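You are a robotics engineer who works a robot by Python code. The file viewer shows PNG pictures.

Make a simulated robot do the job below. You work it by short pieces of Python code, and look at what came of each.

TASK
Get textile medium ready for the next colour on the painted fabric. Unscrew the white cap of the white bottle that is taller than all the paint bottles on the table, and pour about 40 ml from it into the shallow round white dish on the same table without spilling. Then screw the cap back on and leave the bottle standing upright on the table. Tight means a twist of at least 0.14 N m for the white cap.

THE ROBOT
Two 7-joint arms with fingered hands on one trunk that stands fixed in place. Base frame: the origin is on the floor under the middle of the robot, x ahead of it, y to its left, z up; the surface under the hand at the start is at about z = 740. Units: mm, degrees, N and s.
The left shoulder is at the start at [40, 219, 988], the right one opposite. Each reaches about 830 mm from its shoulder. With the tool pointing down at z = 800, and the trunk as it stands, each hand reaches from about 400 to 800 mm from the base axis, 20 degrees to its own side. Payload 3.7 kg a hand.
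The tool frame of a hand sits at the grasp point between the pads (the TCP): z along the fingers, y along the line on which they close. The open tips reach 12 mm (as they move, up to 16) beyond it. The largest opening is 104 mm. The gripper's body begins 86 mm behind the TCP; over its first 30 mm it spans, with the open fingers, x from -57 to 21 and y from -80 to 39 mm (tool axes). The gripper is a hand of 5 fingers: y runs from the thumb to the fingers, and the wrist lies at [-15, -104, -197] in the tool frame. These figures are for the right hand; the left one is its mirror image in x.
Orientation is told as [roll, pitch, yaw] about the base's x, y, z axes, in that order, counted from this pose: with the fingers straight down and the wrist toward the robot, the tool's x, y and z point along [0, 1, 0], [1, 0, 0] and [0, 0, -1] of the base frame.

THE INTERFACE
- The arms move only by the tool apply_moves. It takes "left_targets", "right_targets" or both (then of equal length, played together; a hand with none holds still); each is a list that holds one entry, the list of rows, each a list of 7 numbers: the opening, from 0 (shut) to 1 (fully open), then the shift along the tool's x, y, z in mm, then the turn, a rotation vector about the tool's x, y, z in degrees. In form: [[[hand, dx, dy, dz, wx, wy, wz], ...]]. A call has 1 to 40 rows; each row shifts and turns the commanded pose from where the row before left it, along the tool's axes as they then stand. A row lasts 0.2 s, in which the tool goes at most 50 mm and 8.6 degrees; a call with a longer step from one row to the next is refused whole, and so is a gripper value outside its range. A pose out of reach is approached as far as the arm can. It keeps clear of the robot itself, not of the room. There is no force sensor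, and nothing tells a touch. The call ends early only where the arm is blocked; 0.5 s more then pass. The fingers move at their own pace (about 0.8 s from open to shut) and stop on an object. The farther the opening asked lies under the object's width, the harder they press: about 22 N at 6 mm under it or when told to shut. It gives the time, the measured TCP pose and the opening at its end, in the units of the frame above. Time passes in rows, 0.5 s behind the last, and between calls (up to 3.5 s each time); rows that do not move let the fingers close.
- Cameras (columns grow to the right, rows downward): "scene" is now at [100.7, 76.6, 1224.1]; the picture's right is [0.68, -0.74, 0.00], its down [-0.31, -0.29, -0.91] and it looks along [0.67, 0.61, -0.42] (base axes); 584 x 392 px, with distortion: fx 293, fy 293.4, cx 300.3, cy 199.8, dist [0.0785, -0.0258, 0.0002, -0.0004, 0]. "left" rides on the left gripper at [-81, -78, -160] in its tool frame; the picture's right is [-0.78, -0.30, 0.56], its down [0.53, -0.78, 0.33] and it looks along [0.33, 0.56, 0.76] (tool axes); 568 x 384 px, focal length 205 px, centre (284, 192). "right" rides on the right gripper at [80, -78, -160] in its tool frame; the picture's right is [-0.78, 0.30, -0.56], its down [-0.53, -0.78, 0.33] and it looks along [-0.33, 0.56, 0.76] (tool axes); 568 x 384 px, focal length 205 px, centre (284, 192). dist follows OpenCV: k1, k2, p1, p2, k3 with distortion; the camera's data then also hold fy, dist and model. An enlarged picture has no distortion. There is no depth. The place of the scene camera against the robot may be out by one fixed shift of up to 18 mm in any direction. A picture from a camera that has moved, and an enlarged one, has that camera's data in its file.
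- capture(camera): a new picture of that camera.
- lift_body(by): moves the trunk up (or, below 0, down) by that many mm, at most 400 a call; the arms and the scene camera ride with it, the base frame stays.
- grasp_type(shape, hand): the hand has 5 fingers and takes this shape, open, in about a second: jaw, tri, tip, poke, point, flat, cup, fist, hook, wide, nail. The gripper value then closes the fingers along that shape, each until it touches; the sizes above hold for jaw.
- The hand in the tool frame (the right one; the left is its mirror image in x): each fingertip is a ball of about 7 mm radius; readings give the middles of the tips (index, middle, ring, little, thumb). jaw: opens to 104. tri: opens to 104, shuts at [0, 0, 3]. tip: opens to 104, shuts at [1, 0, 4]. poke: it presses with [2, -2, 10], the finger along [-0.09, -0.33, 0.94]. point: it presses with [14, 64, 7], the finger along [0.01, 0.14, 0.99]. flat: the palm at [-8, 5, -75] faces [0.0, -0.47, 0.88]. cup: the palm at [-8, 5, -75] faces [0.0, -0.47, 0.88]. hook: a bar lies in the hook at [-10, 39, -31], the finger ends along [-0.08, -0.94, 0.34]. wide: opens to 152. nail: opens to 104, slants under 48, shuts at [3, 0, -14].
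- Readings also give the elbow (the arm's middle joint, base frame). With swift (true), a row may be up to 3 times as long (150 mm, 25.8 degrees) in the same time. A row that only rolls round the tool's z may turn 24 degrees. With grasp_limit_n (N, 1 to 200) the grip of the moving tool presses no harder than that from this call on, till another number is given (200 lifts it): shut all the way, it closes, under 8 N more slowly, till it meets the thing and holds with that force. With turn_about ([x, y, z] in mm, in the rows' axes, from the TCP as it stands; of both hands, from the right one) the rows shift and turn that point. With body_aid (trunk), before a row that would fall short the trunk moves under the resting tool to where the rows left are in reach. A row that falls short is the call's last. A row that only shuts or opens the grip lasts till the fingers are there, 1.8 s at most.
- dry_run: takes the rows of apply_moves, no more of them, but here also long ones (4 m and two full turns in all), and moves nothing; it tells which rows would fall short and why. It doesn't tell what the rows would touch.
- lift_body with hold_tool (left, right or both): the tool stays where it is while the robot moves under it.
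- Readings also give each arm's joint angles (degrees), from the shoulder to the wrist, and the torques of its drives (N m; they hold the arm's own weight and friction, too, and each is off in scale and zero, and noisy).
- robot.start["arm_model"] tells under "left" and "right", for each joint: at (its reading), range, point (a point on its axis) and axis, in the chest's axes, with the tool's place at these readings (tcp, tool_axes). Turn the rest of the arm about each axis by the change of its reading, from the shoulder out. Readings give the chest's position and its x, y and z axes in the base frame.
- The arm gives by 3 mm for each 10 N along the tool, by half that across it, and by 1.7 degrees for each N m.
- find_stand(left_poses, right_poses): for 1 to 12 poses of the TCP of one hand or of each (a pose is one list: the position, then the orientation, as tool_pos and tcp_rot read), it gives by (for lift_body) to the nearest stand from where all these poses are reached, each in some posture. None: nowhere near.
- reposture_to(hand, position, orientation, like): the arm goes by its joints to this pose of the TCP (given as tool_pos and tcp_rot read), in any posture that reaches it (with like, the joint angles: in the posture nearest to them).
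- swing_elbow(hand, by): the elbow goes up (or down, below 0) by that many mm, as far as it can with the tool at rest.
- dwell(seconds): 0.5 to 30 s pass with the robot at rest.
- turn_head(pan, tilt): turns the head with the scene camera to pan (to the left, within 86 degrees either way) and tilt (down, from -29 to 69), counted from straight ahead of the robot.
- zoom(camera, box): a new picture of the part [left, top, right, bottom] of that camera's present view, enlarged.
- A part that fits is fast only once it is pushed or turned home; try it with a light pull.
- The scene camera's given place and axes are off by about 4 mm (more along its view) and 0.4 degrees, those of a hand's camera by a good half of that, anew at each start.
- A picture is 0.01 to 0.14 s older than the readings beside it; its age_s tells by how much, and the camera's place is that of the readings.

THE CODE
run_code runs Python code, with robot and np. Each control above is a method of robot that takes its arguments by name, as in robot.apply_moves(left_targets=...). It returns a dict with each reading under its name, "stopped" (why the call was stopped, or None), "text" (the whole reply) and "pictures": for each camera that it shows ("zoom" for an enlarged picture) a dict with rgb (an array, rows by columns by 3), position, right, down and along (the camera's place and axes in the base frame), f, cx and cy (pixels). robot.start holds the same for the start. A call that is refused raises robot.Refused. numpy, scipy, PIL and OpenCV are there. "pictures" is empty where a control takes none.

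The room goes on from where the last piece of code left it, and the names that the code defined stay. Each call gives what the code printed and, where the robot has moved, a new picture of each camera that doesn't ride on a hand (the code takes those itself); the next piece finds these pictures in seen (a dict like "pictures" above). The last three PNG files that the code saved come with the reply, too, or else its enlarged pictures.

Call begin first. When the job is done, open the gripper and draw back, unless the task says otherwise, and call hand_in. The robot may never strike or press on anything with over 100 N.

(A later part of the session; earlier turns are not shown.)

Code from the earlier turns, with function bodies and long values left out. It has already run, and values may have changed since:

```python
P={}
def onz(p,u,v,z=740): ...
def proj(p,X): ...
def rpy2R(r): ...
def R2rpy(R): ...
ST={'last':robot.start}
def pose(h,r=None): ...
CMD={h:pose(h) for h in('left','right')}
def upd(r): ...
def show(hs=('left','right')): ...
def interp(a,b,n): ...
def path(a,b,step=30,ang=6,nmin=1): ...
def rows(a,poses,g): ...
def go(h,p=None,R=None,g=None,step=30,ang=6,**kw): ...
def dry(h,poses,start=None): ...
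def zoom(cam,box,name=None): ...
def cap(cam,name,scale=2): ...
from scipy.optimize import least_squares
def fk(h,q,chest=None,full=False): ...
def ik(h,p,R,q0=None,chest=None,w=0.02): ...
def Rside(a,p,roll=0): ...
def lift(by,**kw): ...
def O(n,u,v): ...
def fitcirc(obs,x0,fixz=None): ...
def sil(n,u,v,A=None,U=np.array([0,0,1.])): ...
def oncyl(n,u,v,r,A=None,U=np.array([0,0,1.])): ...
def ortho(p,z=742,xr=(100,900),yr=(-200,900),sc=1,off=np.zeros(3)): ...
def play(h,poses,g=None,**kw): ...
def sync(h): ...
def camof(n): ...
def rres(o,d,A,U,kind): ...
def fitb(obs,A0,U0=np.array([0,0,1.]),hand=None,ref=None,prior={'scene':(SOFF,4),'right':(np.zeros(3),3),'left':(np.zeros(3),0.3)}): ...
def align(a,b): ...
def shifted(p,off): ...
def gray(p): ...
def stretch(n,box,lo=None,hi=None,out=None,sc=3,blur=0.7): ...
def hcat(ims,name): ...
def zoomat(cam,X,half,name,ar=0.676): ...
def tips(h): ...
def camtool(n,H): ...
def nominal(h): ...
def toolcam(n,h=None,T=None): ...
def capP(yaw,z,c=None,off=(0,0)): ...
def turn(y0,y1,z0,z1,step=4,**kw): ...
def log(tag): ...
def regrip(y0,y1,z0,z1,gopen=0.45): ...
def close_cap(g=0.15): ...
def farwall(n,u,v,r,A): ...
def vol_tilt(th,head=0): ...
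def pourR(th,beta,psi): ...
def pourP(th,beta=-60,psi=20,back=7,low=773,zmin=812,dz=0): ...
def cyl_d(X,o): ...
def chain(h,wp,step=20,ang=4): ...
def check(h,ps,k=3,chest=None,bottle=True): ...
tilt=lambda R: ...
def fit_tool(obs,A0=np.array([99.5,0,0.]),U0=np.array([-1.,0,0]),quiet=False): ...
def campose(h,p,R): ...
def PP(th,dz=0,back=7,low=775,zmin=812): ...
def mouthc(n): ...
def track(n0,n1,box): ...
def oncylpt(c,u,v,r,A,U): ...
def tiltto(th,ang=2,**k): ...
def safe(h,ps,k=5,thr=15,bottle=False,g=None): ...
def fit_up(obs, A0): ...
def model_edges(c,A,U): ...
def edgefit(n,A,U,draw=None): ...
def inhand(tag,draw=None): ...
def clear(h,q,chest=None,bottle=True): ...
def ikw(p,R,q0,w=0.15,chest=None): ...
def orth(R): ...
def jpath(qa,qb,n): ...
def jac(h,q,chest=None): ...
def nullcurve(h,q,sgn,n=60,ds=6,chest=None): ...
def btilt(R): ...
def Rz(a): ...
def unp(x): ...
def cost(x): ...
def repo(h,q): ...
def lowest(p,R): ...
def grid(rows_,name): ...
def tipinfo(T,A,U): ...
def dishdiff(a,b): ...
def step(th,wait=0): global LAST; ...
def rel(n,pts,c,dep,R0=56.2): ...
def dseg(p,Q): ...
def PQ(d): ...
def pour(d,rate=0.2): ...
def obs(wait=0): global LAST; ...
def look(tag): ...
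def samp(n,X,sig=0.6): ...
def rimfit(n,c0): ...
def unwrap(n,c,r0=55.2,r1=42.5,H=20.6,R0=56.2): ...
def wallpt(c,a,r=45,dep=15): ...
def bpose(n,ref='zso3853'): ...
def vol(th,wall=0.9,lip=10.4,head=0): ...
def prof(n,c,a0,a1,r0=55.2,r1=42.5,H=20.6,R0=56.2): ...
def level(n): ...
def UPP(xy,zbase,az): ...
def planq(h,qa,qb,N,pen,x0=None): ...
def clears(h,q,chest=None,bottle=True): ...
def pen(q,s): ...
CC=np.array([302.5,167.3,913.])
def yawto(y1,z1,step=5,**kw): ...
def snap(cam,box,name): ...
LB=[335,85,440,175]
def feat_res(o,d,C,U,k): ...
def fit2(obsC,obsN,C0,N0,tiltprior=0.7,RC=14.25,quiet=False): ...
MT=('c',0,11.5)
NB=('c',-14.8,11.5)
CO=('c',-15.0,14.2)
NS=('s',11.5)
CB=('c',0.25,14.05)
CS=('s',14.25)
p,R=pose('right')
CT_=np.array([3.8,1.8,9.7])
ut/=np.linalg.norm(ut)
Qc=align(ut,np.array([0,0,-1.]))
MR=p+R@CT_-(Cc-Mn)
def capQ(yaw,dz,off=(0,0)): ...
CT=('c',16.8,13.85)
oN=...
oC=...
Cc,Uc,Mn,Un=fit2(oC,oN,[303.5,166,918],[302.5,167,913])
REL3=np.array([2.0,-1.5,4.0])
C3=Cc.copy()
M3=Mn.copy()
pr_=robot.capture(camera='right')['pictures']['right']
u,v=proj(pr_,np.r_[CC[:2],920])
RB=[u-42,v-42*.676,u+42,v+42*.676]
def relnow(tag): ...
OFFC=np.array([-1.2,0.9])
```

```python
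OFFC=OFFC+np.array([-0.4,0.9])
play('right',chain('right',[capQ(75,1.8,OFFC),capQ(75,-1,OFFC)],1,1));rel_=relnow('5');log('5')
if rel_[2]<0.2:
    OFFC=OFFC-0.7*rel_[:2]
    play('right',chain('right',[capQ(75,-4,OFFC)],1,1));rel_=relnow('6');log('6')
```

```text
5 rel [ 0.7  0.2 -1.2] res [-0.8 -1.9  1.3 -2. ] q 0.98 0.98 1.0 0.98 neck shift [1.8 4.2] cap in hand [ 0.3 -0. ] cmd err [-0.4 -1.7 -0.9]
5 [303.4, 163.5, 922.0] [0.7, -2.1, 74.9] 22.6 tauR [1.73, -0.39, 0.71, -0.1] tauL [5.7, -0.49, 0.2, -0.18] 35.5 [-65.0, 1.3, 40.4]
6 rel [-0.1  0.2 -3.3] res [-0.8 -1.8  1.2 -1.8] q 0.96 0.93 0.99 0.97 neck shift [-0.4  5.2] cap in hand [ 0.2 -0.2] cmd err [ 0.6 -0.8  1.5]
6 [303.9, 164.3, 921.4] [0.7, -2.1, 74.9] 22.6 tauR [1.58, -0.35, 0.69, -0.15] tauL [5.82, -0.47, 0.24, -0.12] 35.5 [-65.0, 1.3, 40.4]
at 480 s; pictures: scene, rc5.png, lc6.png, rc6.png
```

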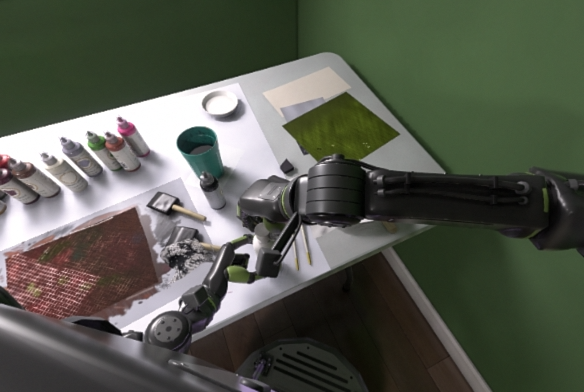

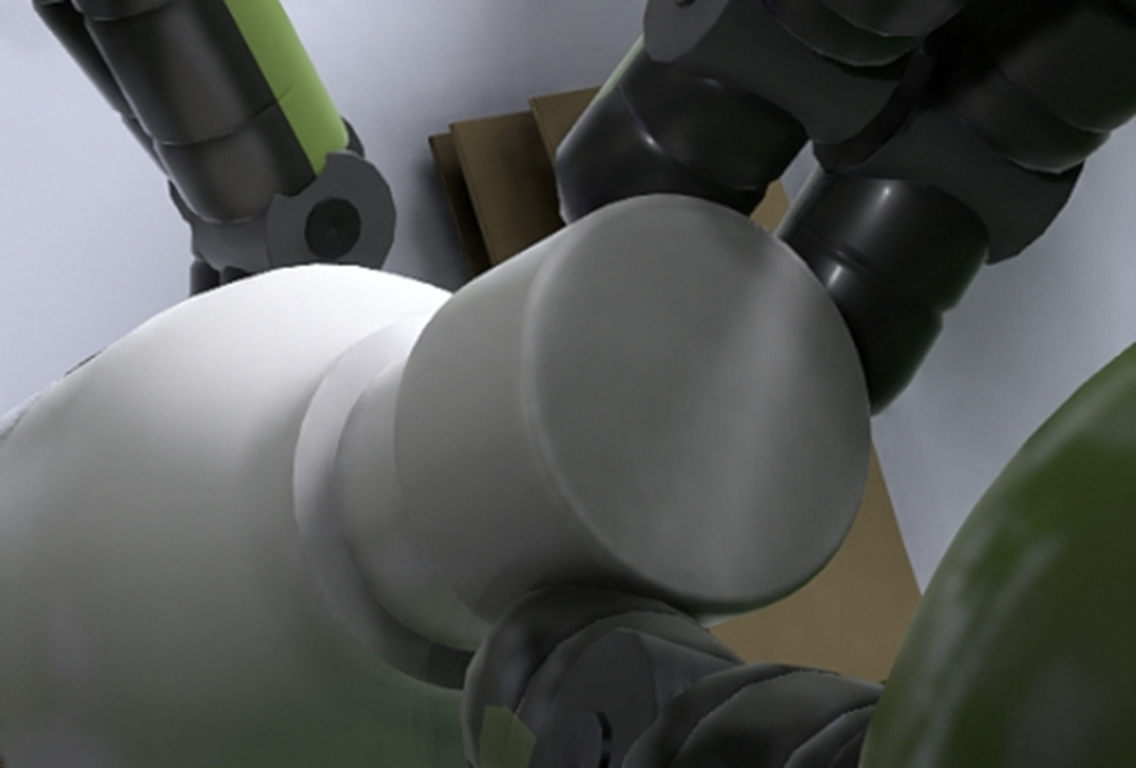

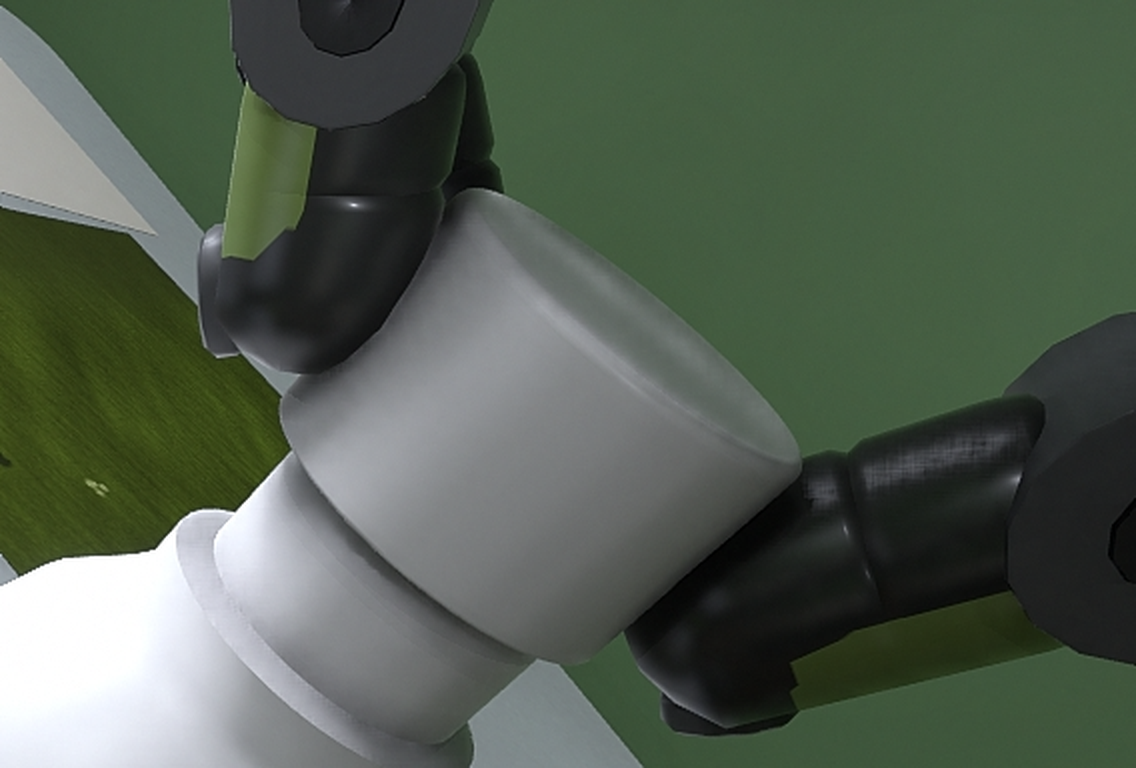

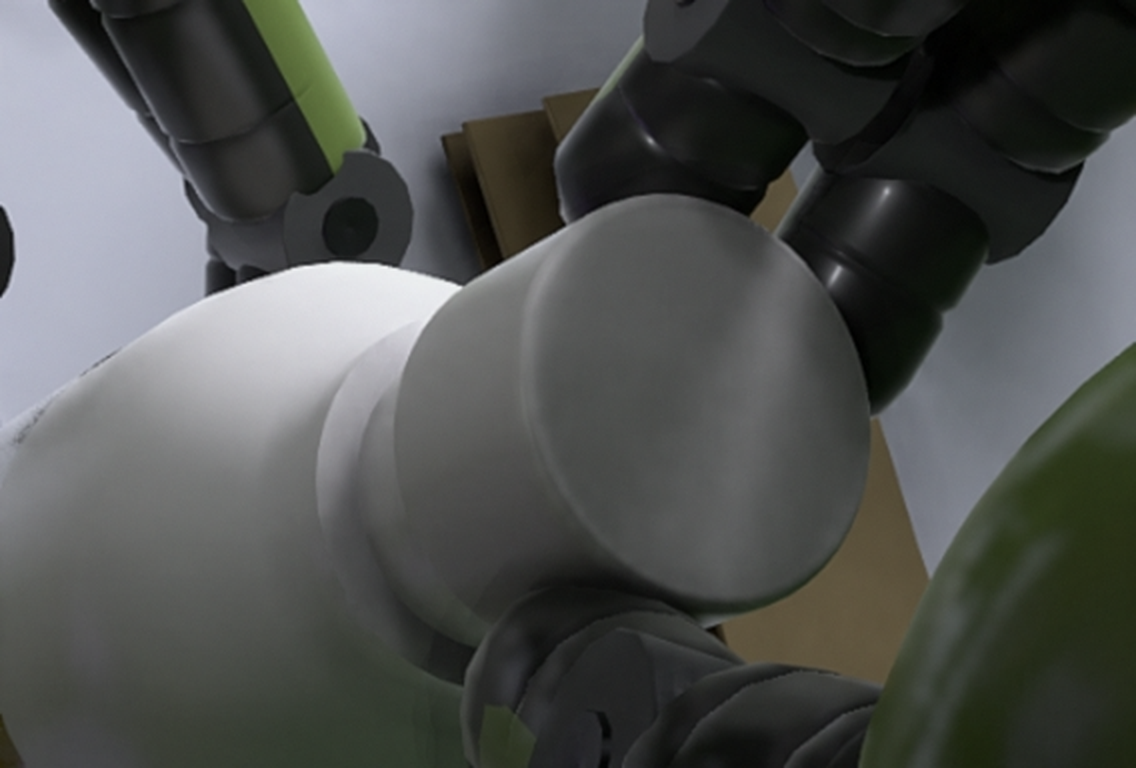

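```python
for dz in(-8,-10.5,-12.5,-14):
    play('right',chain('right',[capQ(75,dz,OFFC)],1,1));tg='d%d'%(-dz*10)
    try: rel_=relnow(tg)
    except Exception as e: print(e)
    log(tg);print('    ',ST['last']['right_joint torques'],ST['last']['right_fingertips'][:2])
grid([[P['lcd%d'%k]['rgb'].astype(np.uint8) for k in(80,105)],[P['lcd%d'%k]['rgb'].astype(np.uint8) for k in(125,140)]],'g.png')
```

```text
d80 rel [ 10.8   2.5 -19.4] res [-18.9 -44.5  30.9 -45.8] q 0.94 0.77 0.98 0.97 neck shift [ 183.8 -121.9] cap in hand [ 0.1 -0.1] cmd err [ 0.9 -0.6  0.6]
d80 [304.2, 164.5, 916.5] [0.7, -2.2, 74.8] 22.6 tauR [1.74, -0.31, 0.57, -0.08] tauL [5.63, -0.52, 0.25, -0.09] 35.5 [-65.0, 1.3, 40.4]
     [11.18, -2.67, 7.82, 1.74, -0.31, 0.57, -0.08] [[9.0, 20.7, 4.8], [-9.0, 16.9, 2.8]]
d105 rel [ 10.6   2.1 -20.3] res [-17.5 -41.3  28.7 -42.6] q 0.89 0.76 0.98 0.85 neck shift [ 165.3 -106.9] cap in hand [0.6 2.3] cmd err [ 0.5 -1.4  0.9]
d105 [303.8, 163.7, 914.3] [0.9, -2.2, 74.8] 22.9 tauR [2.22, -0.42, 0.62, -0.09] tauL [5.67, -0.52, 0.18, -0.14] 35.6 [-65.0, 1.3, 40.4]
     [10.66, -1.66, 7.74, 2.22, -0.42, 0.62, -0.09] [[7.7, 19.8, 4.4], [-9.7, 15.9, 3.3]]
d125 rel [  9.5   1.9 -18.5] res [-13.1 -30.8  21.4 -31.7] q 0.89 0.76 0.98 0.86 neck shift [135.6 -68.7] cap in hand [2.1 0.4] cmd err [ 0.2 -1.3  0.7]
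d125 [303.5, 163.8, 912.1] [0.9, -2.2, 74.8] 23.0 tauR [1.85, -0.3, 0.45, -0.12] tauL [5.26, -0.44, 0.26, -0.08] 36.1 [-65.0, 1.3, 40.6]
     [10.97, -1.77, 7.16, 1.85, -0.3, 0.45, -0.12] [[7.7, 19.8, 4.4], [-9.7, 15.9, 3.3]]
d140 rel [  9.6   1.9 -18.8] res [-14.2 -33.6  23.3 -34.6] q 0.9 0.75 0.98 0.85 neck shift [145.5 -78.9] cap in hand [ 4.4 -0.2] cmd err [ 0.4 -0.8  1.7]
d140 [303.7, 164.3, 911.6] [0.9, -2.2, 74.7] 22.5 tauR [1.22, -0.32, 0.32, -0.14] tauL [5.3, -0.49, 0.08, -0.16] 36.1 [-65.0, 1.3, 40.6]
     [9.71, -2.24, 6.23, 1.22, -0.32, 0.32, -0.14] [[9.4, 20.2, 2.7], [-9.7, 15.9, 3.3]]
at 484 s; pictures: scene, lcd140.png, rcd140.png, g.png
```

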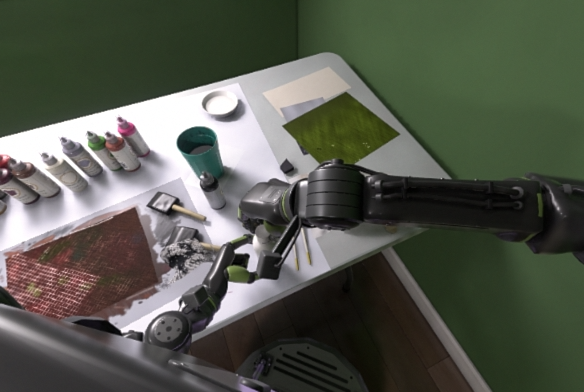

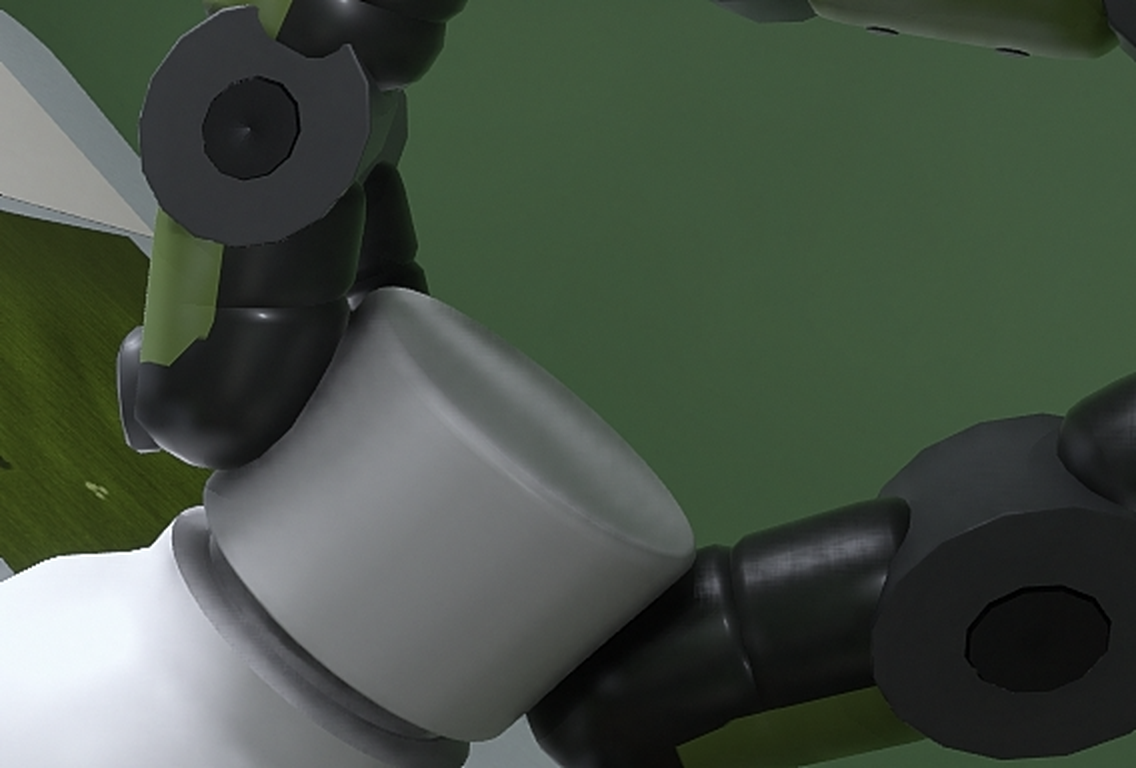

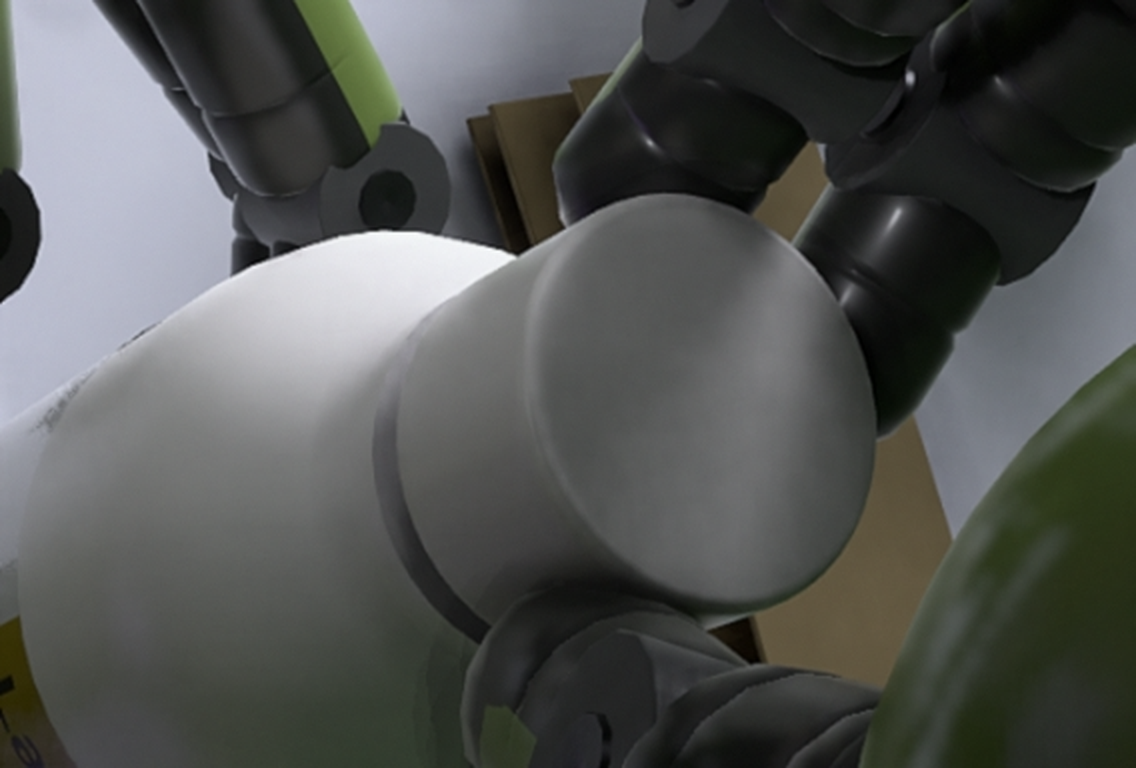

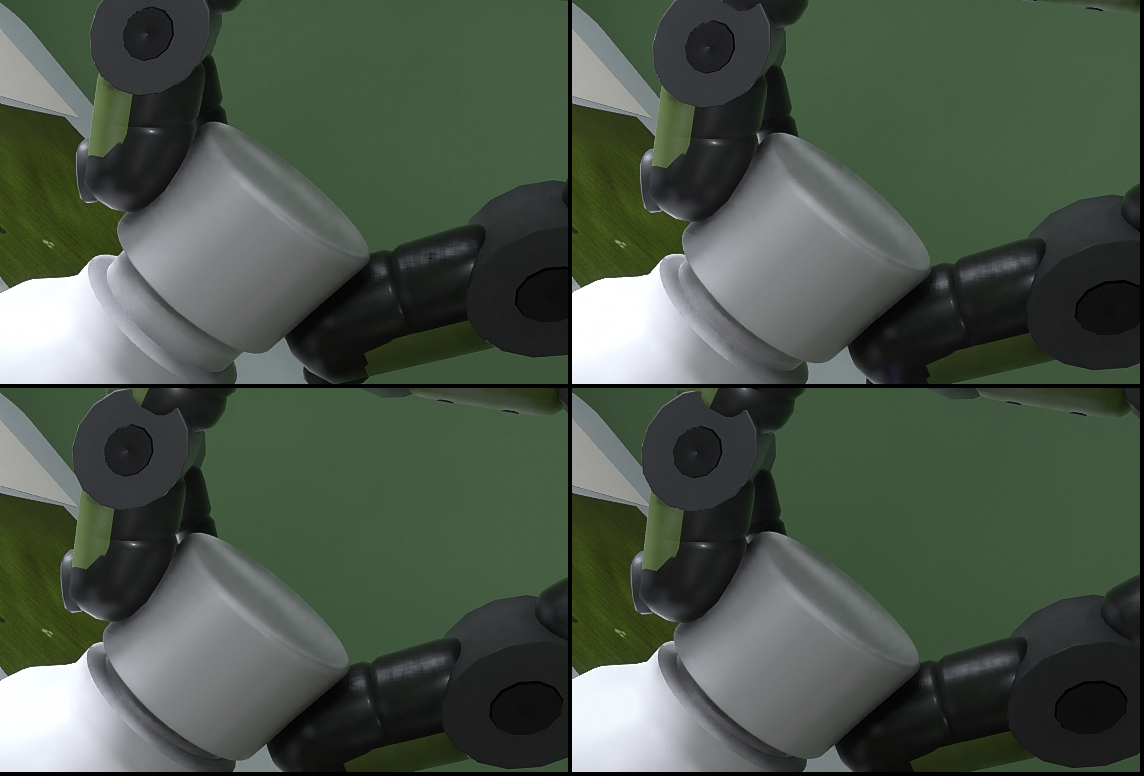

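```python
LB2=[330,105,420,185];LB3=[270,120,420,270]
def views(tag):
    a=snap('left',LB2,'lt'+tag);b=snap('left',LB3,'lw'+tag);return [a['rgb'].astype(np.uint8),b['rgb'].astype(np.uint8)]
G=[views('0')]
play('right',[capQ(75-4*i,-14-0.7*i/15,OFFC) for i in range(1,16)]);log('s1');print(ST['last']['right_joint torques'],ST['last']['right_fingertips'])
G.append(views('1'));grid(G,'g.png')
```

```text
s1 [298.9, 163.1, 911.0] [1.4, -2.8, 15.0] 22.5 tauR [2.89, -0.35, 0.11, -0.14] tauL [5.56, -0.6, 0.21, -0.03] 36.1 [-65.0, 1.1, 40.4]
[8.47, -4.95, 5.53, 2.89, -0.35, 0.11, -0.14] [[7.5, 20.3, 3.2], [-8.8, 16.3, 3.2], [-25.1, -4.1, -64.7], [-37.3, -6.2, -69.5], [-0.2, -15.7, 1.9]]
at 487 s; pictures: scene, lt1.png, lw1.png, g.png
```

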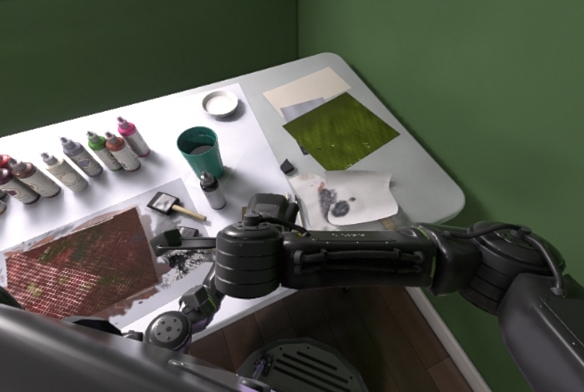

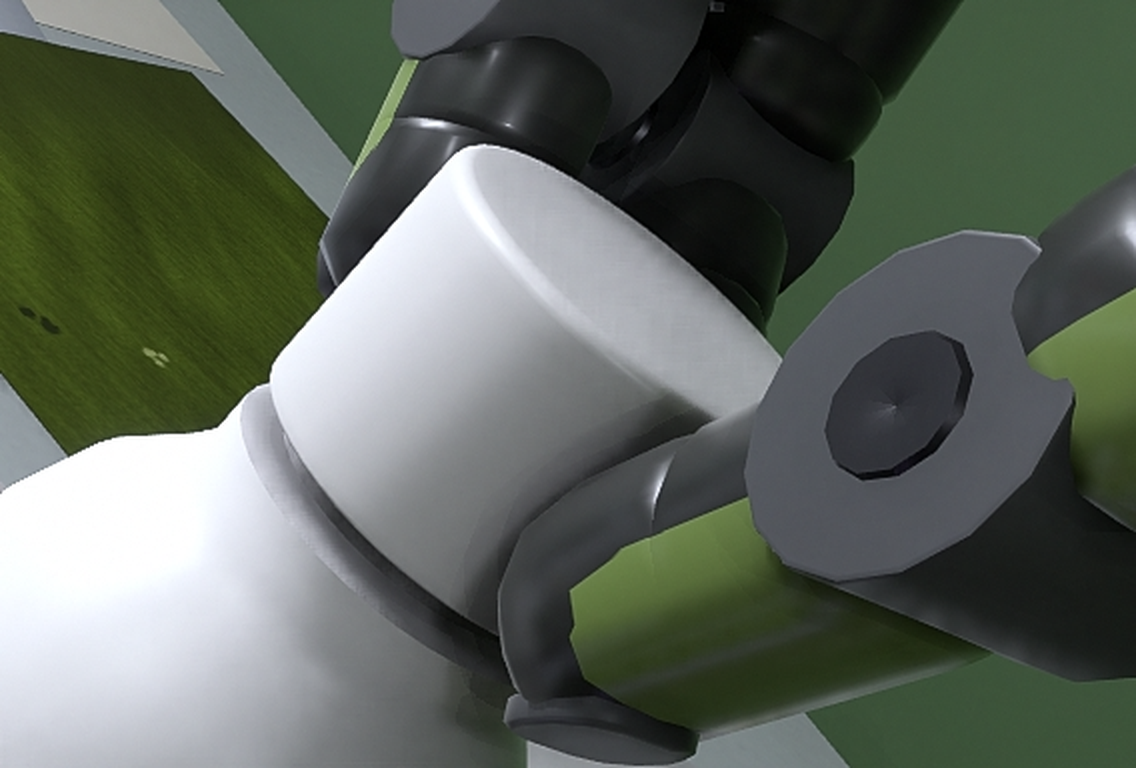

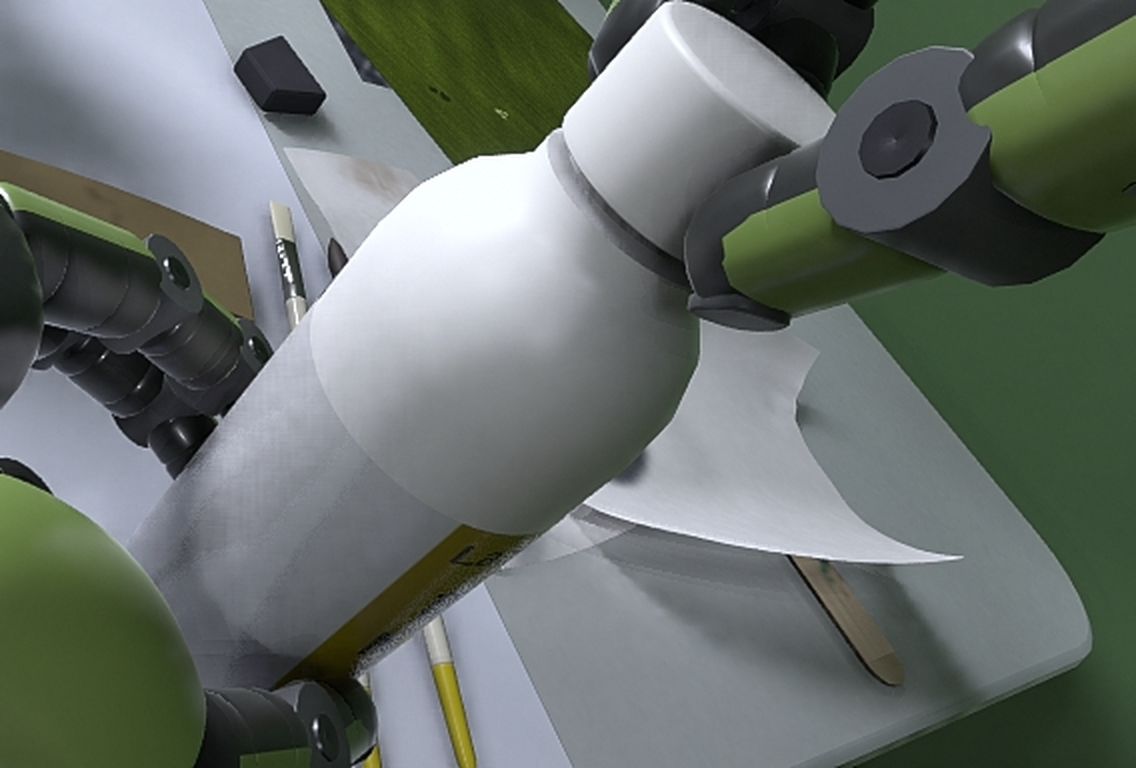

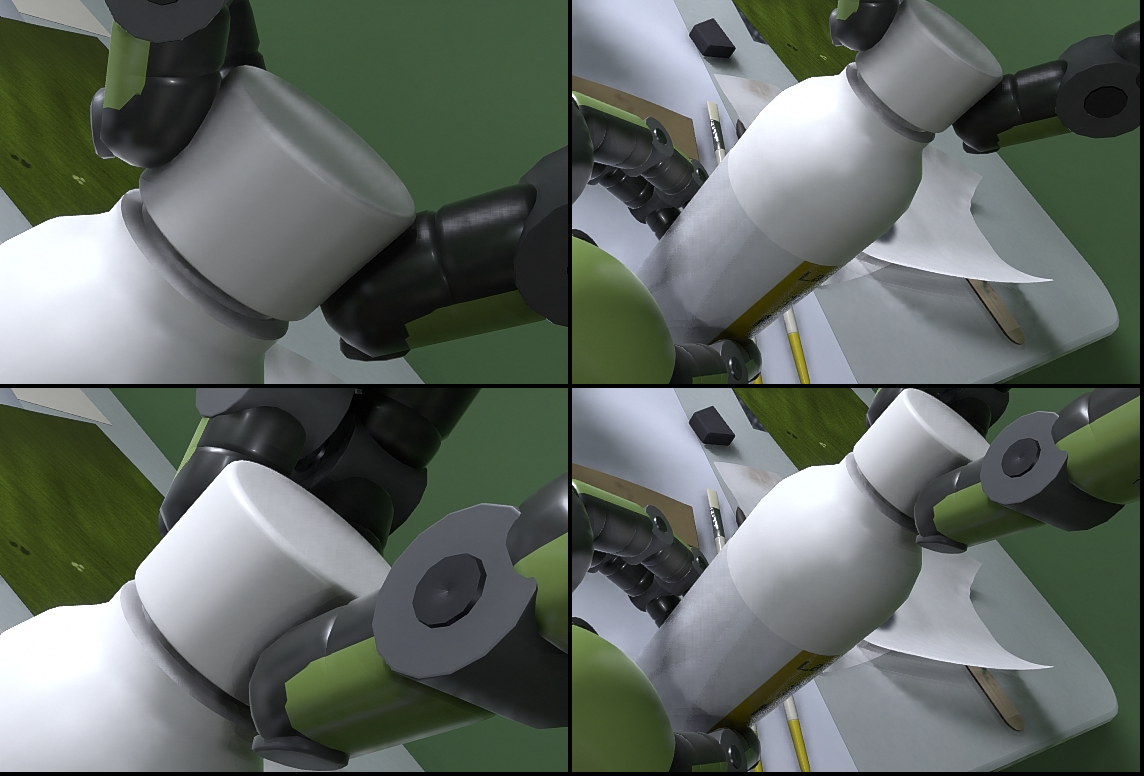

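```python
CC=np.r_[MR[:2]+OFFC,913.];print(CC)
def capP(yaw,z,c=None,off=(0,1.5)):
    R=rpy2R([0,0,yaw]);c=CC if c is None else c
    return (np.r_[c[:2],z]-R@np.array([off[0],off[1],0]),R)
play('right',[capQ(15,-13.2,OFFC)]*2)
play('right',[CMD['right']]*4,g=[0.22,0.3,0.38,0.45])
play('right',chain('right',[capP(20,913.5)],2,3))
play('right',[capP(20+145*i/19,913.5-1.5*i/19) for i in range(1,20)])
log('rg');G=[views('2')];zoomat('right',np.r_[CC[:2],912],55,'rc7');grid(G,'g.png');print(ST['last']['right_fingertips'])
```

```text
[300.  168.3 913. ]
rg [300.4, 166.6, 914.1] [-0.3, 0.3, 164.9] 46.9 tauR [2.08, 0.63, 0.06, -0.07] tauL [5.39, -0.53, 0.3, -0.12] 36.3 [-65.0, 1.4, 40.4]
[[8.6, 30.1, 3.6], [-9.0, 29.9, 4.0], [-25.2, -7.3, -54.8], [-35.5, -7.5, -62.3], [0.0, -31.9, 2.5]]
at 495 s; pictures: scene, lw2.png, rc7.png, g.png
```

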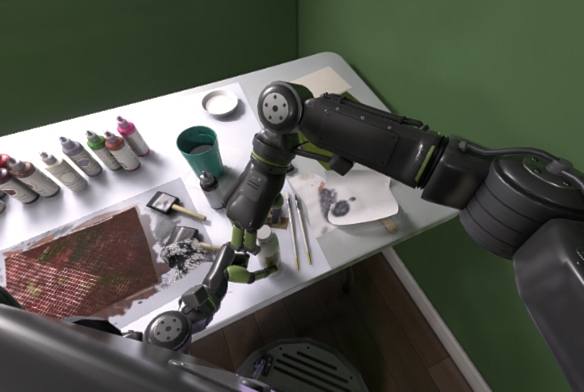

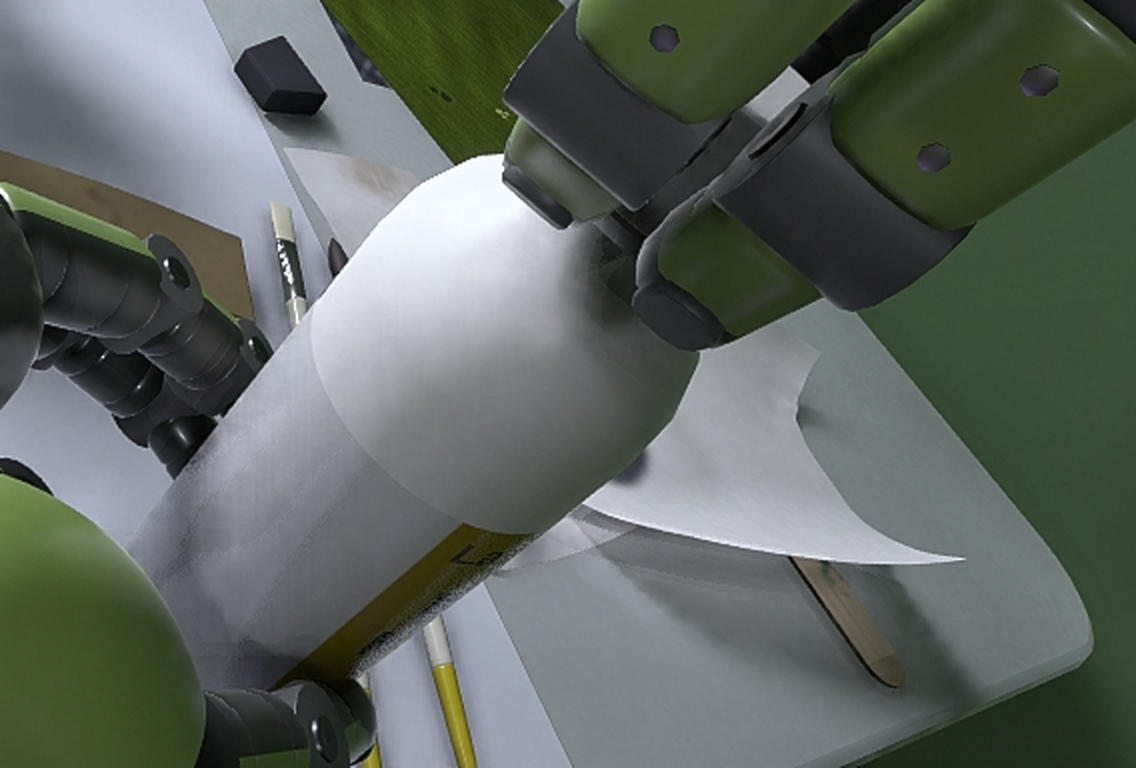

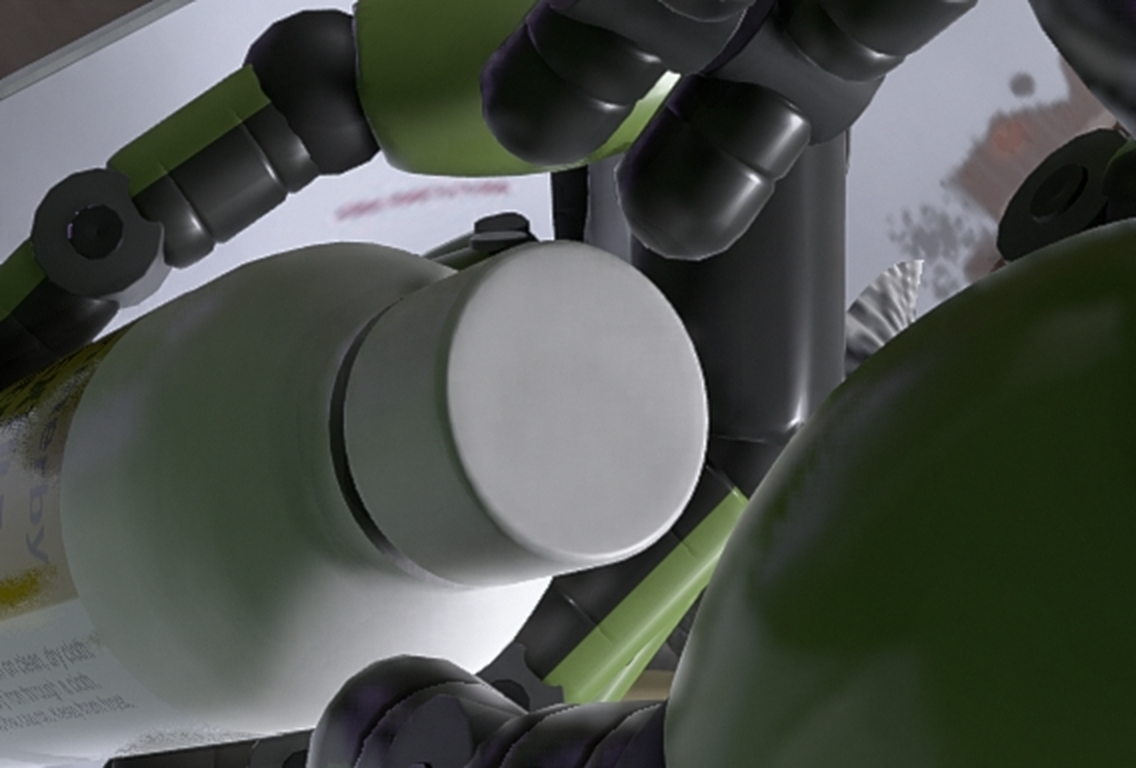

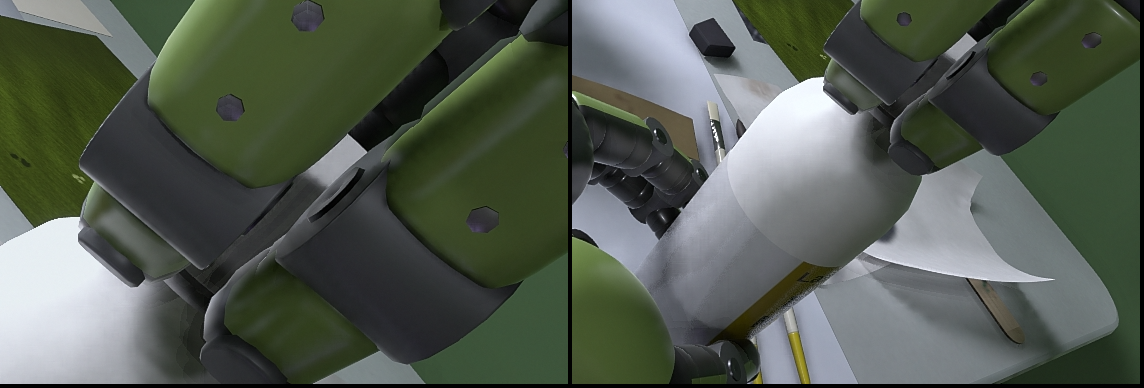

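```python
top7=[(555,240),(610,252),(665,295),(698,355),(708,420),(700,475),(670,525),(630,554),(585,562),(530,545),(485,505),(457,450),(447,390),(455,325),(480,275),(515,248)]
top3=oC[3][2]
def captool(n,pts):
    c=toolcam(n);r=[]
    def f(x):return np.array([np.linalg.norm(onz(c,u/2,v/2,x[2])[:2]-x[:2])-13.85 for u,v in pts])
    s=least_squares(f,[0,0,-6]);return s.x.round(2),np.std(s.fun).round(2)
print(captool('rc3',top3),captool('rc7',top7))
```

```text
(array([ 5.1,  1.8, -7.4]), np.float64(0.22)) (array([ 2.3, -1.5, -8.5]), np.float64(0.15))
at 495 s; pictures: none, as the robot has not moved
```

```python
def capP(yaw,z,c=None,off=(0,1.2)):
    R=rpy2R([0,0,yaw]);c=np.array([np.interp(yaw,[15,75,165],[300.2,300.4,301.8]),np.interp(yaw,[15,75,165],[168.2,168.1,166.6])])
    return (np.r_[c,z]-R@np.array([off[0],off[1],0]),R)
play('right',[capP(165,914),capP(165,912.5),capP(165,911.5)])
close_cap();log('c');print(ST['last']['right_fingertips'])
G=[]
turn(165,115,911.5,910.5);log('115');G.append(views('3'))
turn(115,65,910.5,909.9);log('65');G.append(views('4'))
turn(65,15,909.9,909.3);log('15');G.append(views('5'));print(ST['last']['right_fingertips'])
grid(G,'g.png')
```

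```text
c [303.1, 164.5, 911.1] [-0.1, 0.4, 164.8] 22.5 tauR [1.67, 0.65, 0.14, -0.12] tauL [5.21, -0.47, 0.15, -0.14] 36.3 [-65.0, 1.4, 40.4]
[[9.1, 18.2, 4.4], [-8.7, 20.4, 2.6], [-25.2, -6.5, -64.5], [-35.9, -6.5, -68.8], [1.6, -15.7, 1.5]]
115 [301.2, 164.3, 912.1] [0.0, 0.0, 115.0] 22.6 tauR [1.39, -0.05, 0.66, -0.1] tauL [4.94, -0.48, 0.11, -0.21] 36.6 [-65.0, 1.4, 40.4]
65 [300.6, 165.2, 910.6] [-0.3, -0.1, 64.6] 24.0 tauR [2.03, -0.82, 0.46, -0.09] tauL [5.66, -0.64, 0.14, -0.12] 36.2 [-65.2, 1.3, 40.4]
15 [298.3, 167.3, 910.9] [-0.1, -0.1, 15.0] 23.6 tauR [3.16, -0.88, -0.11, -0.05] tauL [5.67, -0.54, 0.28, -0.1] 36.2 [-65.2, 1.2, 40.4]
[[8.2, 18.5, 3.8], [-8.8, 19.7, 2.4], [-24.6, -4.5, -65.1], [-37.0, -4.7, -70.2], [1.1, -17.6, 2.6]]
at 507 s; pictures: scene, lt5.png, lw5.png, g.png
```

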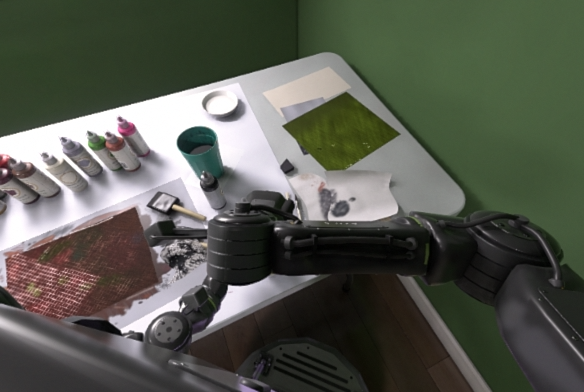

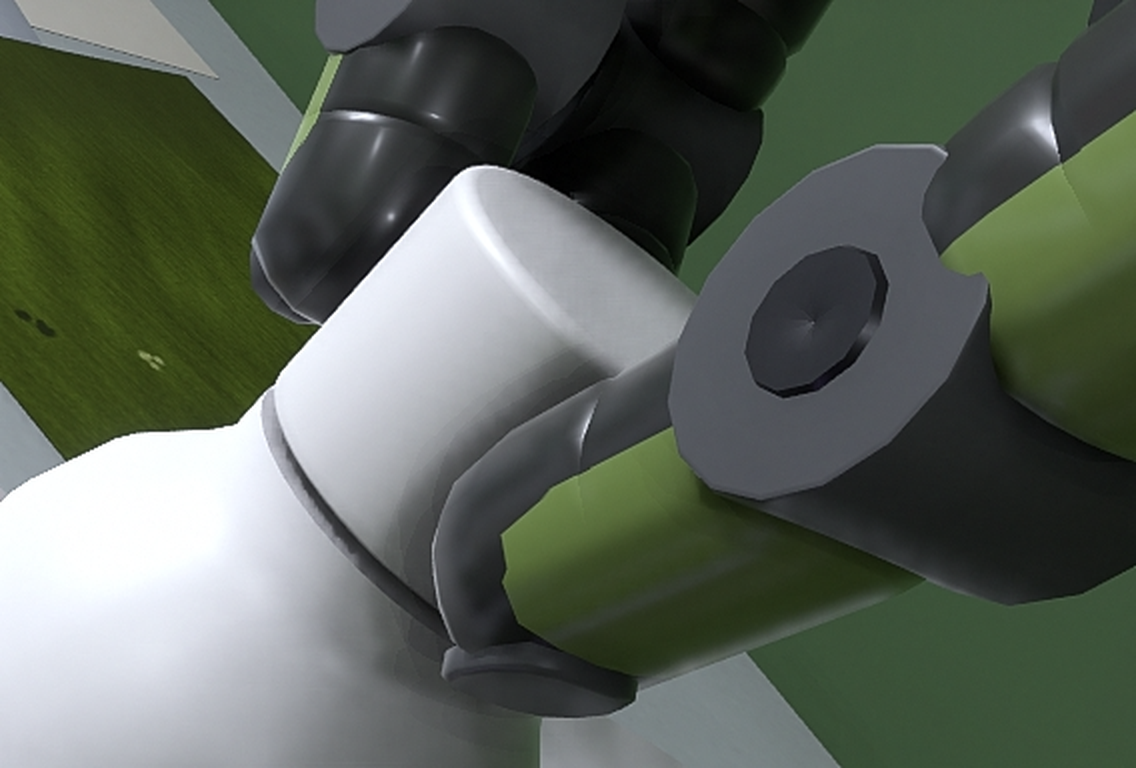

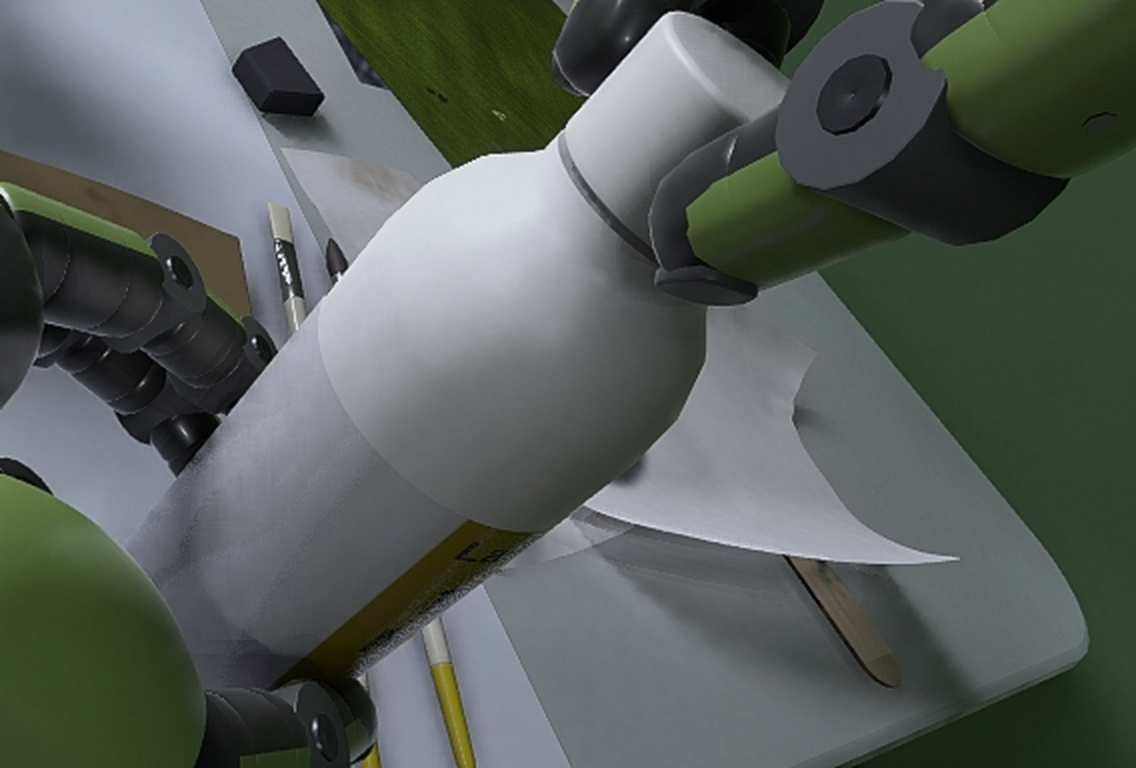

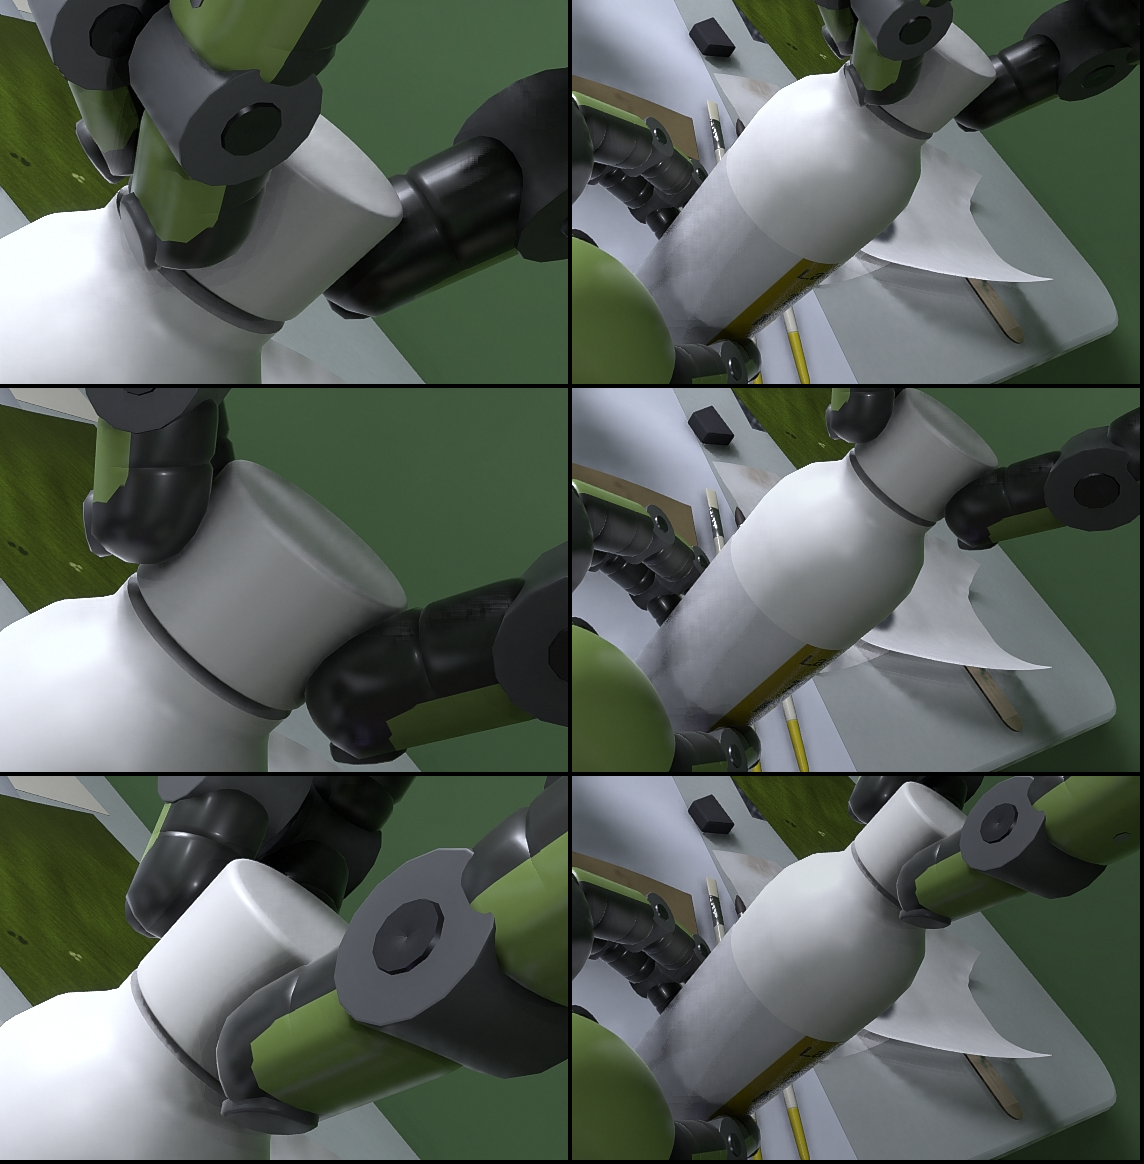

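```python
regrip(15,140,910.5,910.3)
close_cap();log('c');print(ST['last']['right_fingertips'])
def tq(n=6):
    L=[]
    for i in range(n):
        r=robot.capture(camera='left') if False else upd(robot.dwell(seconds=0.5));L.append(r['right_joint torques'][4:]+r['left_joint torques'][4:])
    return np.mean(L,0).round(2)
np.set_printoptions(precision=2)
G=[];y=140
for y1 in(120,105,95,85,75):
    turn(y,y1,CMD['right'][0][2],910-(140-y1)*0.012,step=2.5);y=y1;log(str(y));print('     ',tq(3),np.array(ST['last']['right_fingertips'])[[0,1,4]].ravel())
    if y1<=95:G.append(views('y%d'%y))
grid(G,'g.png')
```

```text
c [301.9, 163.6, 912.5] [0.0, 0.3, 139.6] 24.5 tauR [1.69, 0.58, 0.36, -0.12] tauL [5.72, -0.51, 0.17, -0.09] 36.2 [-65.2, 1.2, 40.4]
[[9.5, 19.4, 3.1], [-9.8, 19.0, 3.3], [-24.9, -6.4, -63.9], [-37.0, -7.2, -69.2], [1.8, -14.7, 2.5]]
120 [300.8, 165.3, 911.8] [-0.5, 0.2, 119.9] 24.5 tauR [1.41, 0.06, 0.75, -0.09] tauL [6.45, -0.52, 0.0, -0.13] 36.2 [-65.2, 1.2, 40.4]
      [ 0.14  0.67 -0.13 -0.6  -0.01 -0.17] [  9.5  19.4   3.1  -9.8  19.    3.3  -0.3 -15.5   1.7]
105 [300.6, 165.9, 911.5] [-0.3, 0.1, 104.8] 24.5 tauR [0.95, 0.1, 0.67, -0.06] tauL [5.88, -0.7, -0.03, -0.05] 36.2 [-65.2, 1.2, 40.4]
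      [ 0.08  0.71 -0.12 -0.59  0.02 -0.17] [  9.5  19.4   3.1  -9.8  19.    3.3   1.2 -14.9   2.3]
95 [300.4, 166.1, 911.5] [-0.5, -0.2, 95.0] 23.8 tauR [1.1, -0.05, 0.68, -0.11] tauL [5.94, -0.66, -0.05, -0.11] 36.1 [-65.2, 1.2, 40.3]
      [-0.03  0.68 -0.07 -0.63  0.01 -0.06] [  7.2  19.4   3.3  -8.4  19.9   2.8   0.9 -15.2   1.7]
85 [300.9, 166.2, 911.6] [-0.3, 0.1, 84.8] 24.1 tauR [1.47, -0.29, 0.67, 0.03] tauL [6.15, -0.44, 0.09, -0.07] 36.1 [-65.2, 1.1, 40.2]
      [-0.31  0.76 -0.01 -0.57  0.17 -0.18] [  7.2  19.4   3.3  -8.4  19.9   2.8   1.3 -16.2   2. ]
75 [298.6, 164.7, 911.6] [-0.2, -0.1, 75.1] 24.0 tauR [1.19, -0.43, 0.56, 0.09] tauL [5.79, -0.42, 0.5, -0.23] 36.1 [-65.4, 1.3, 40.0]
      [-0.45  0.6   0.05 -0.53  0.38 -0.13] [  9.1  19.2   3.6  -8.4  19.9   2.8   0.8 -15.5   2.2]
at 529 s; pictures: scene, lty75.png, lwy75.png, g.png
```

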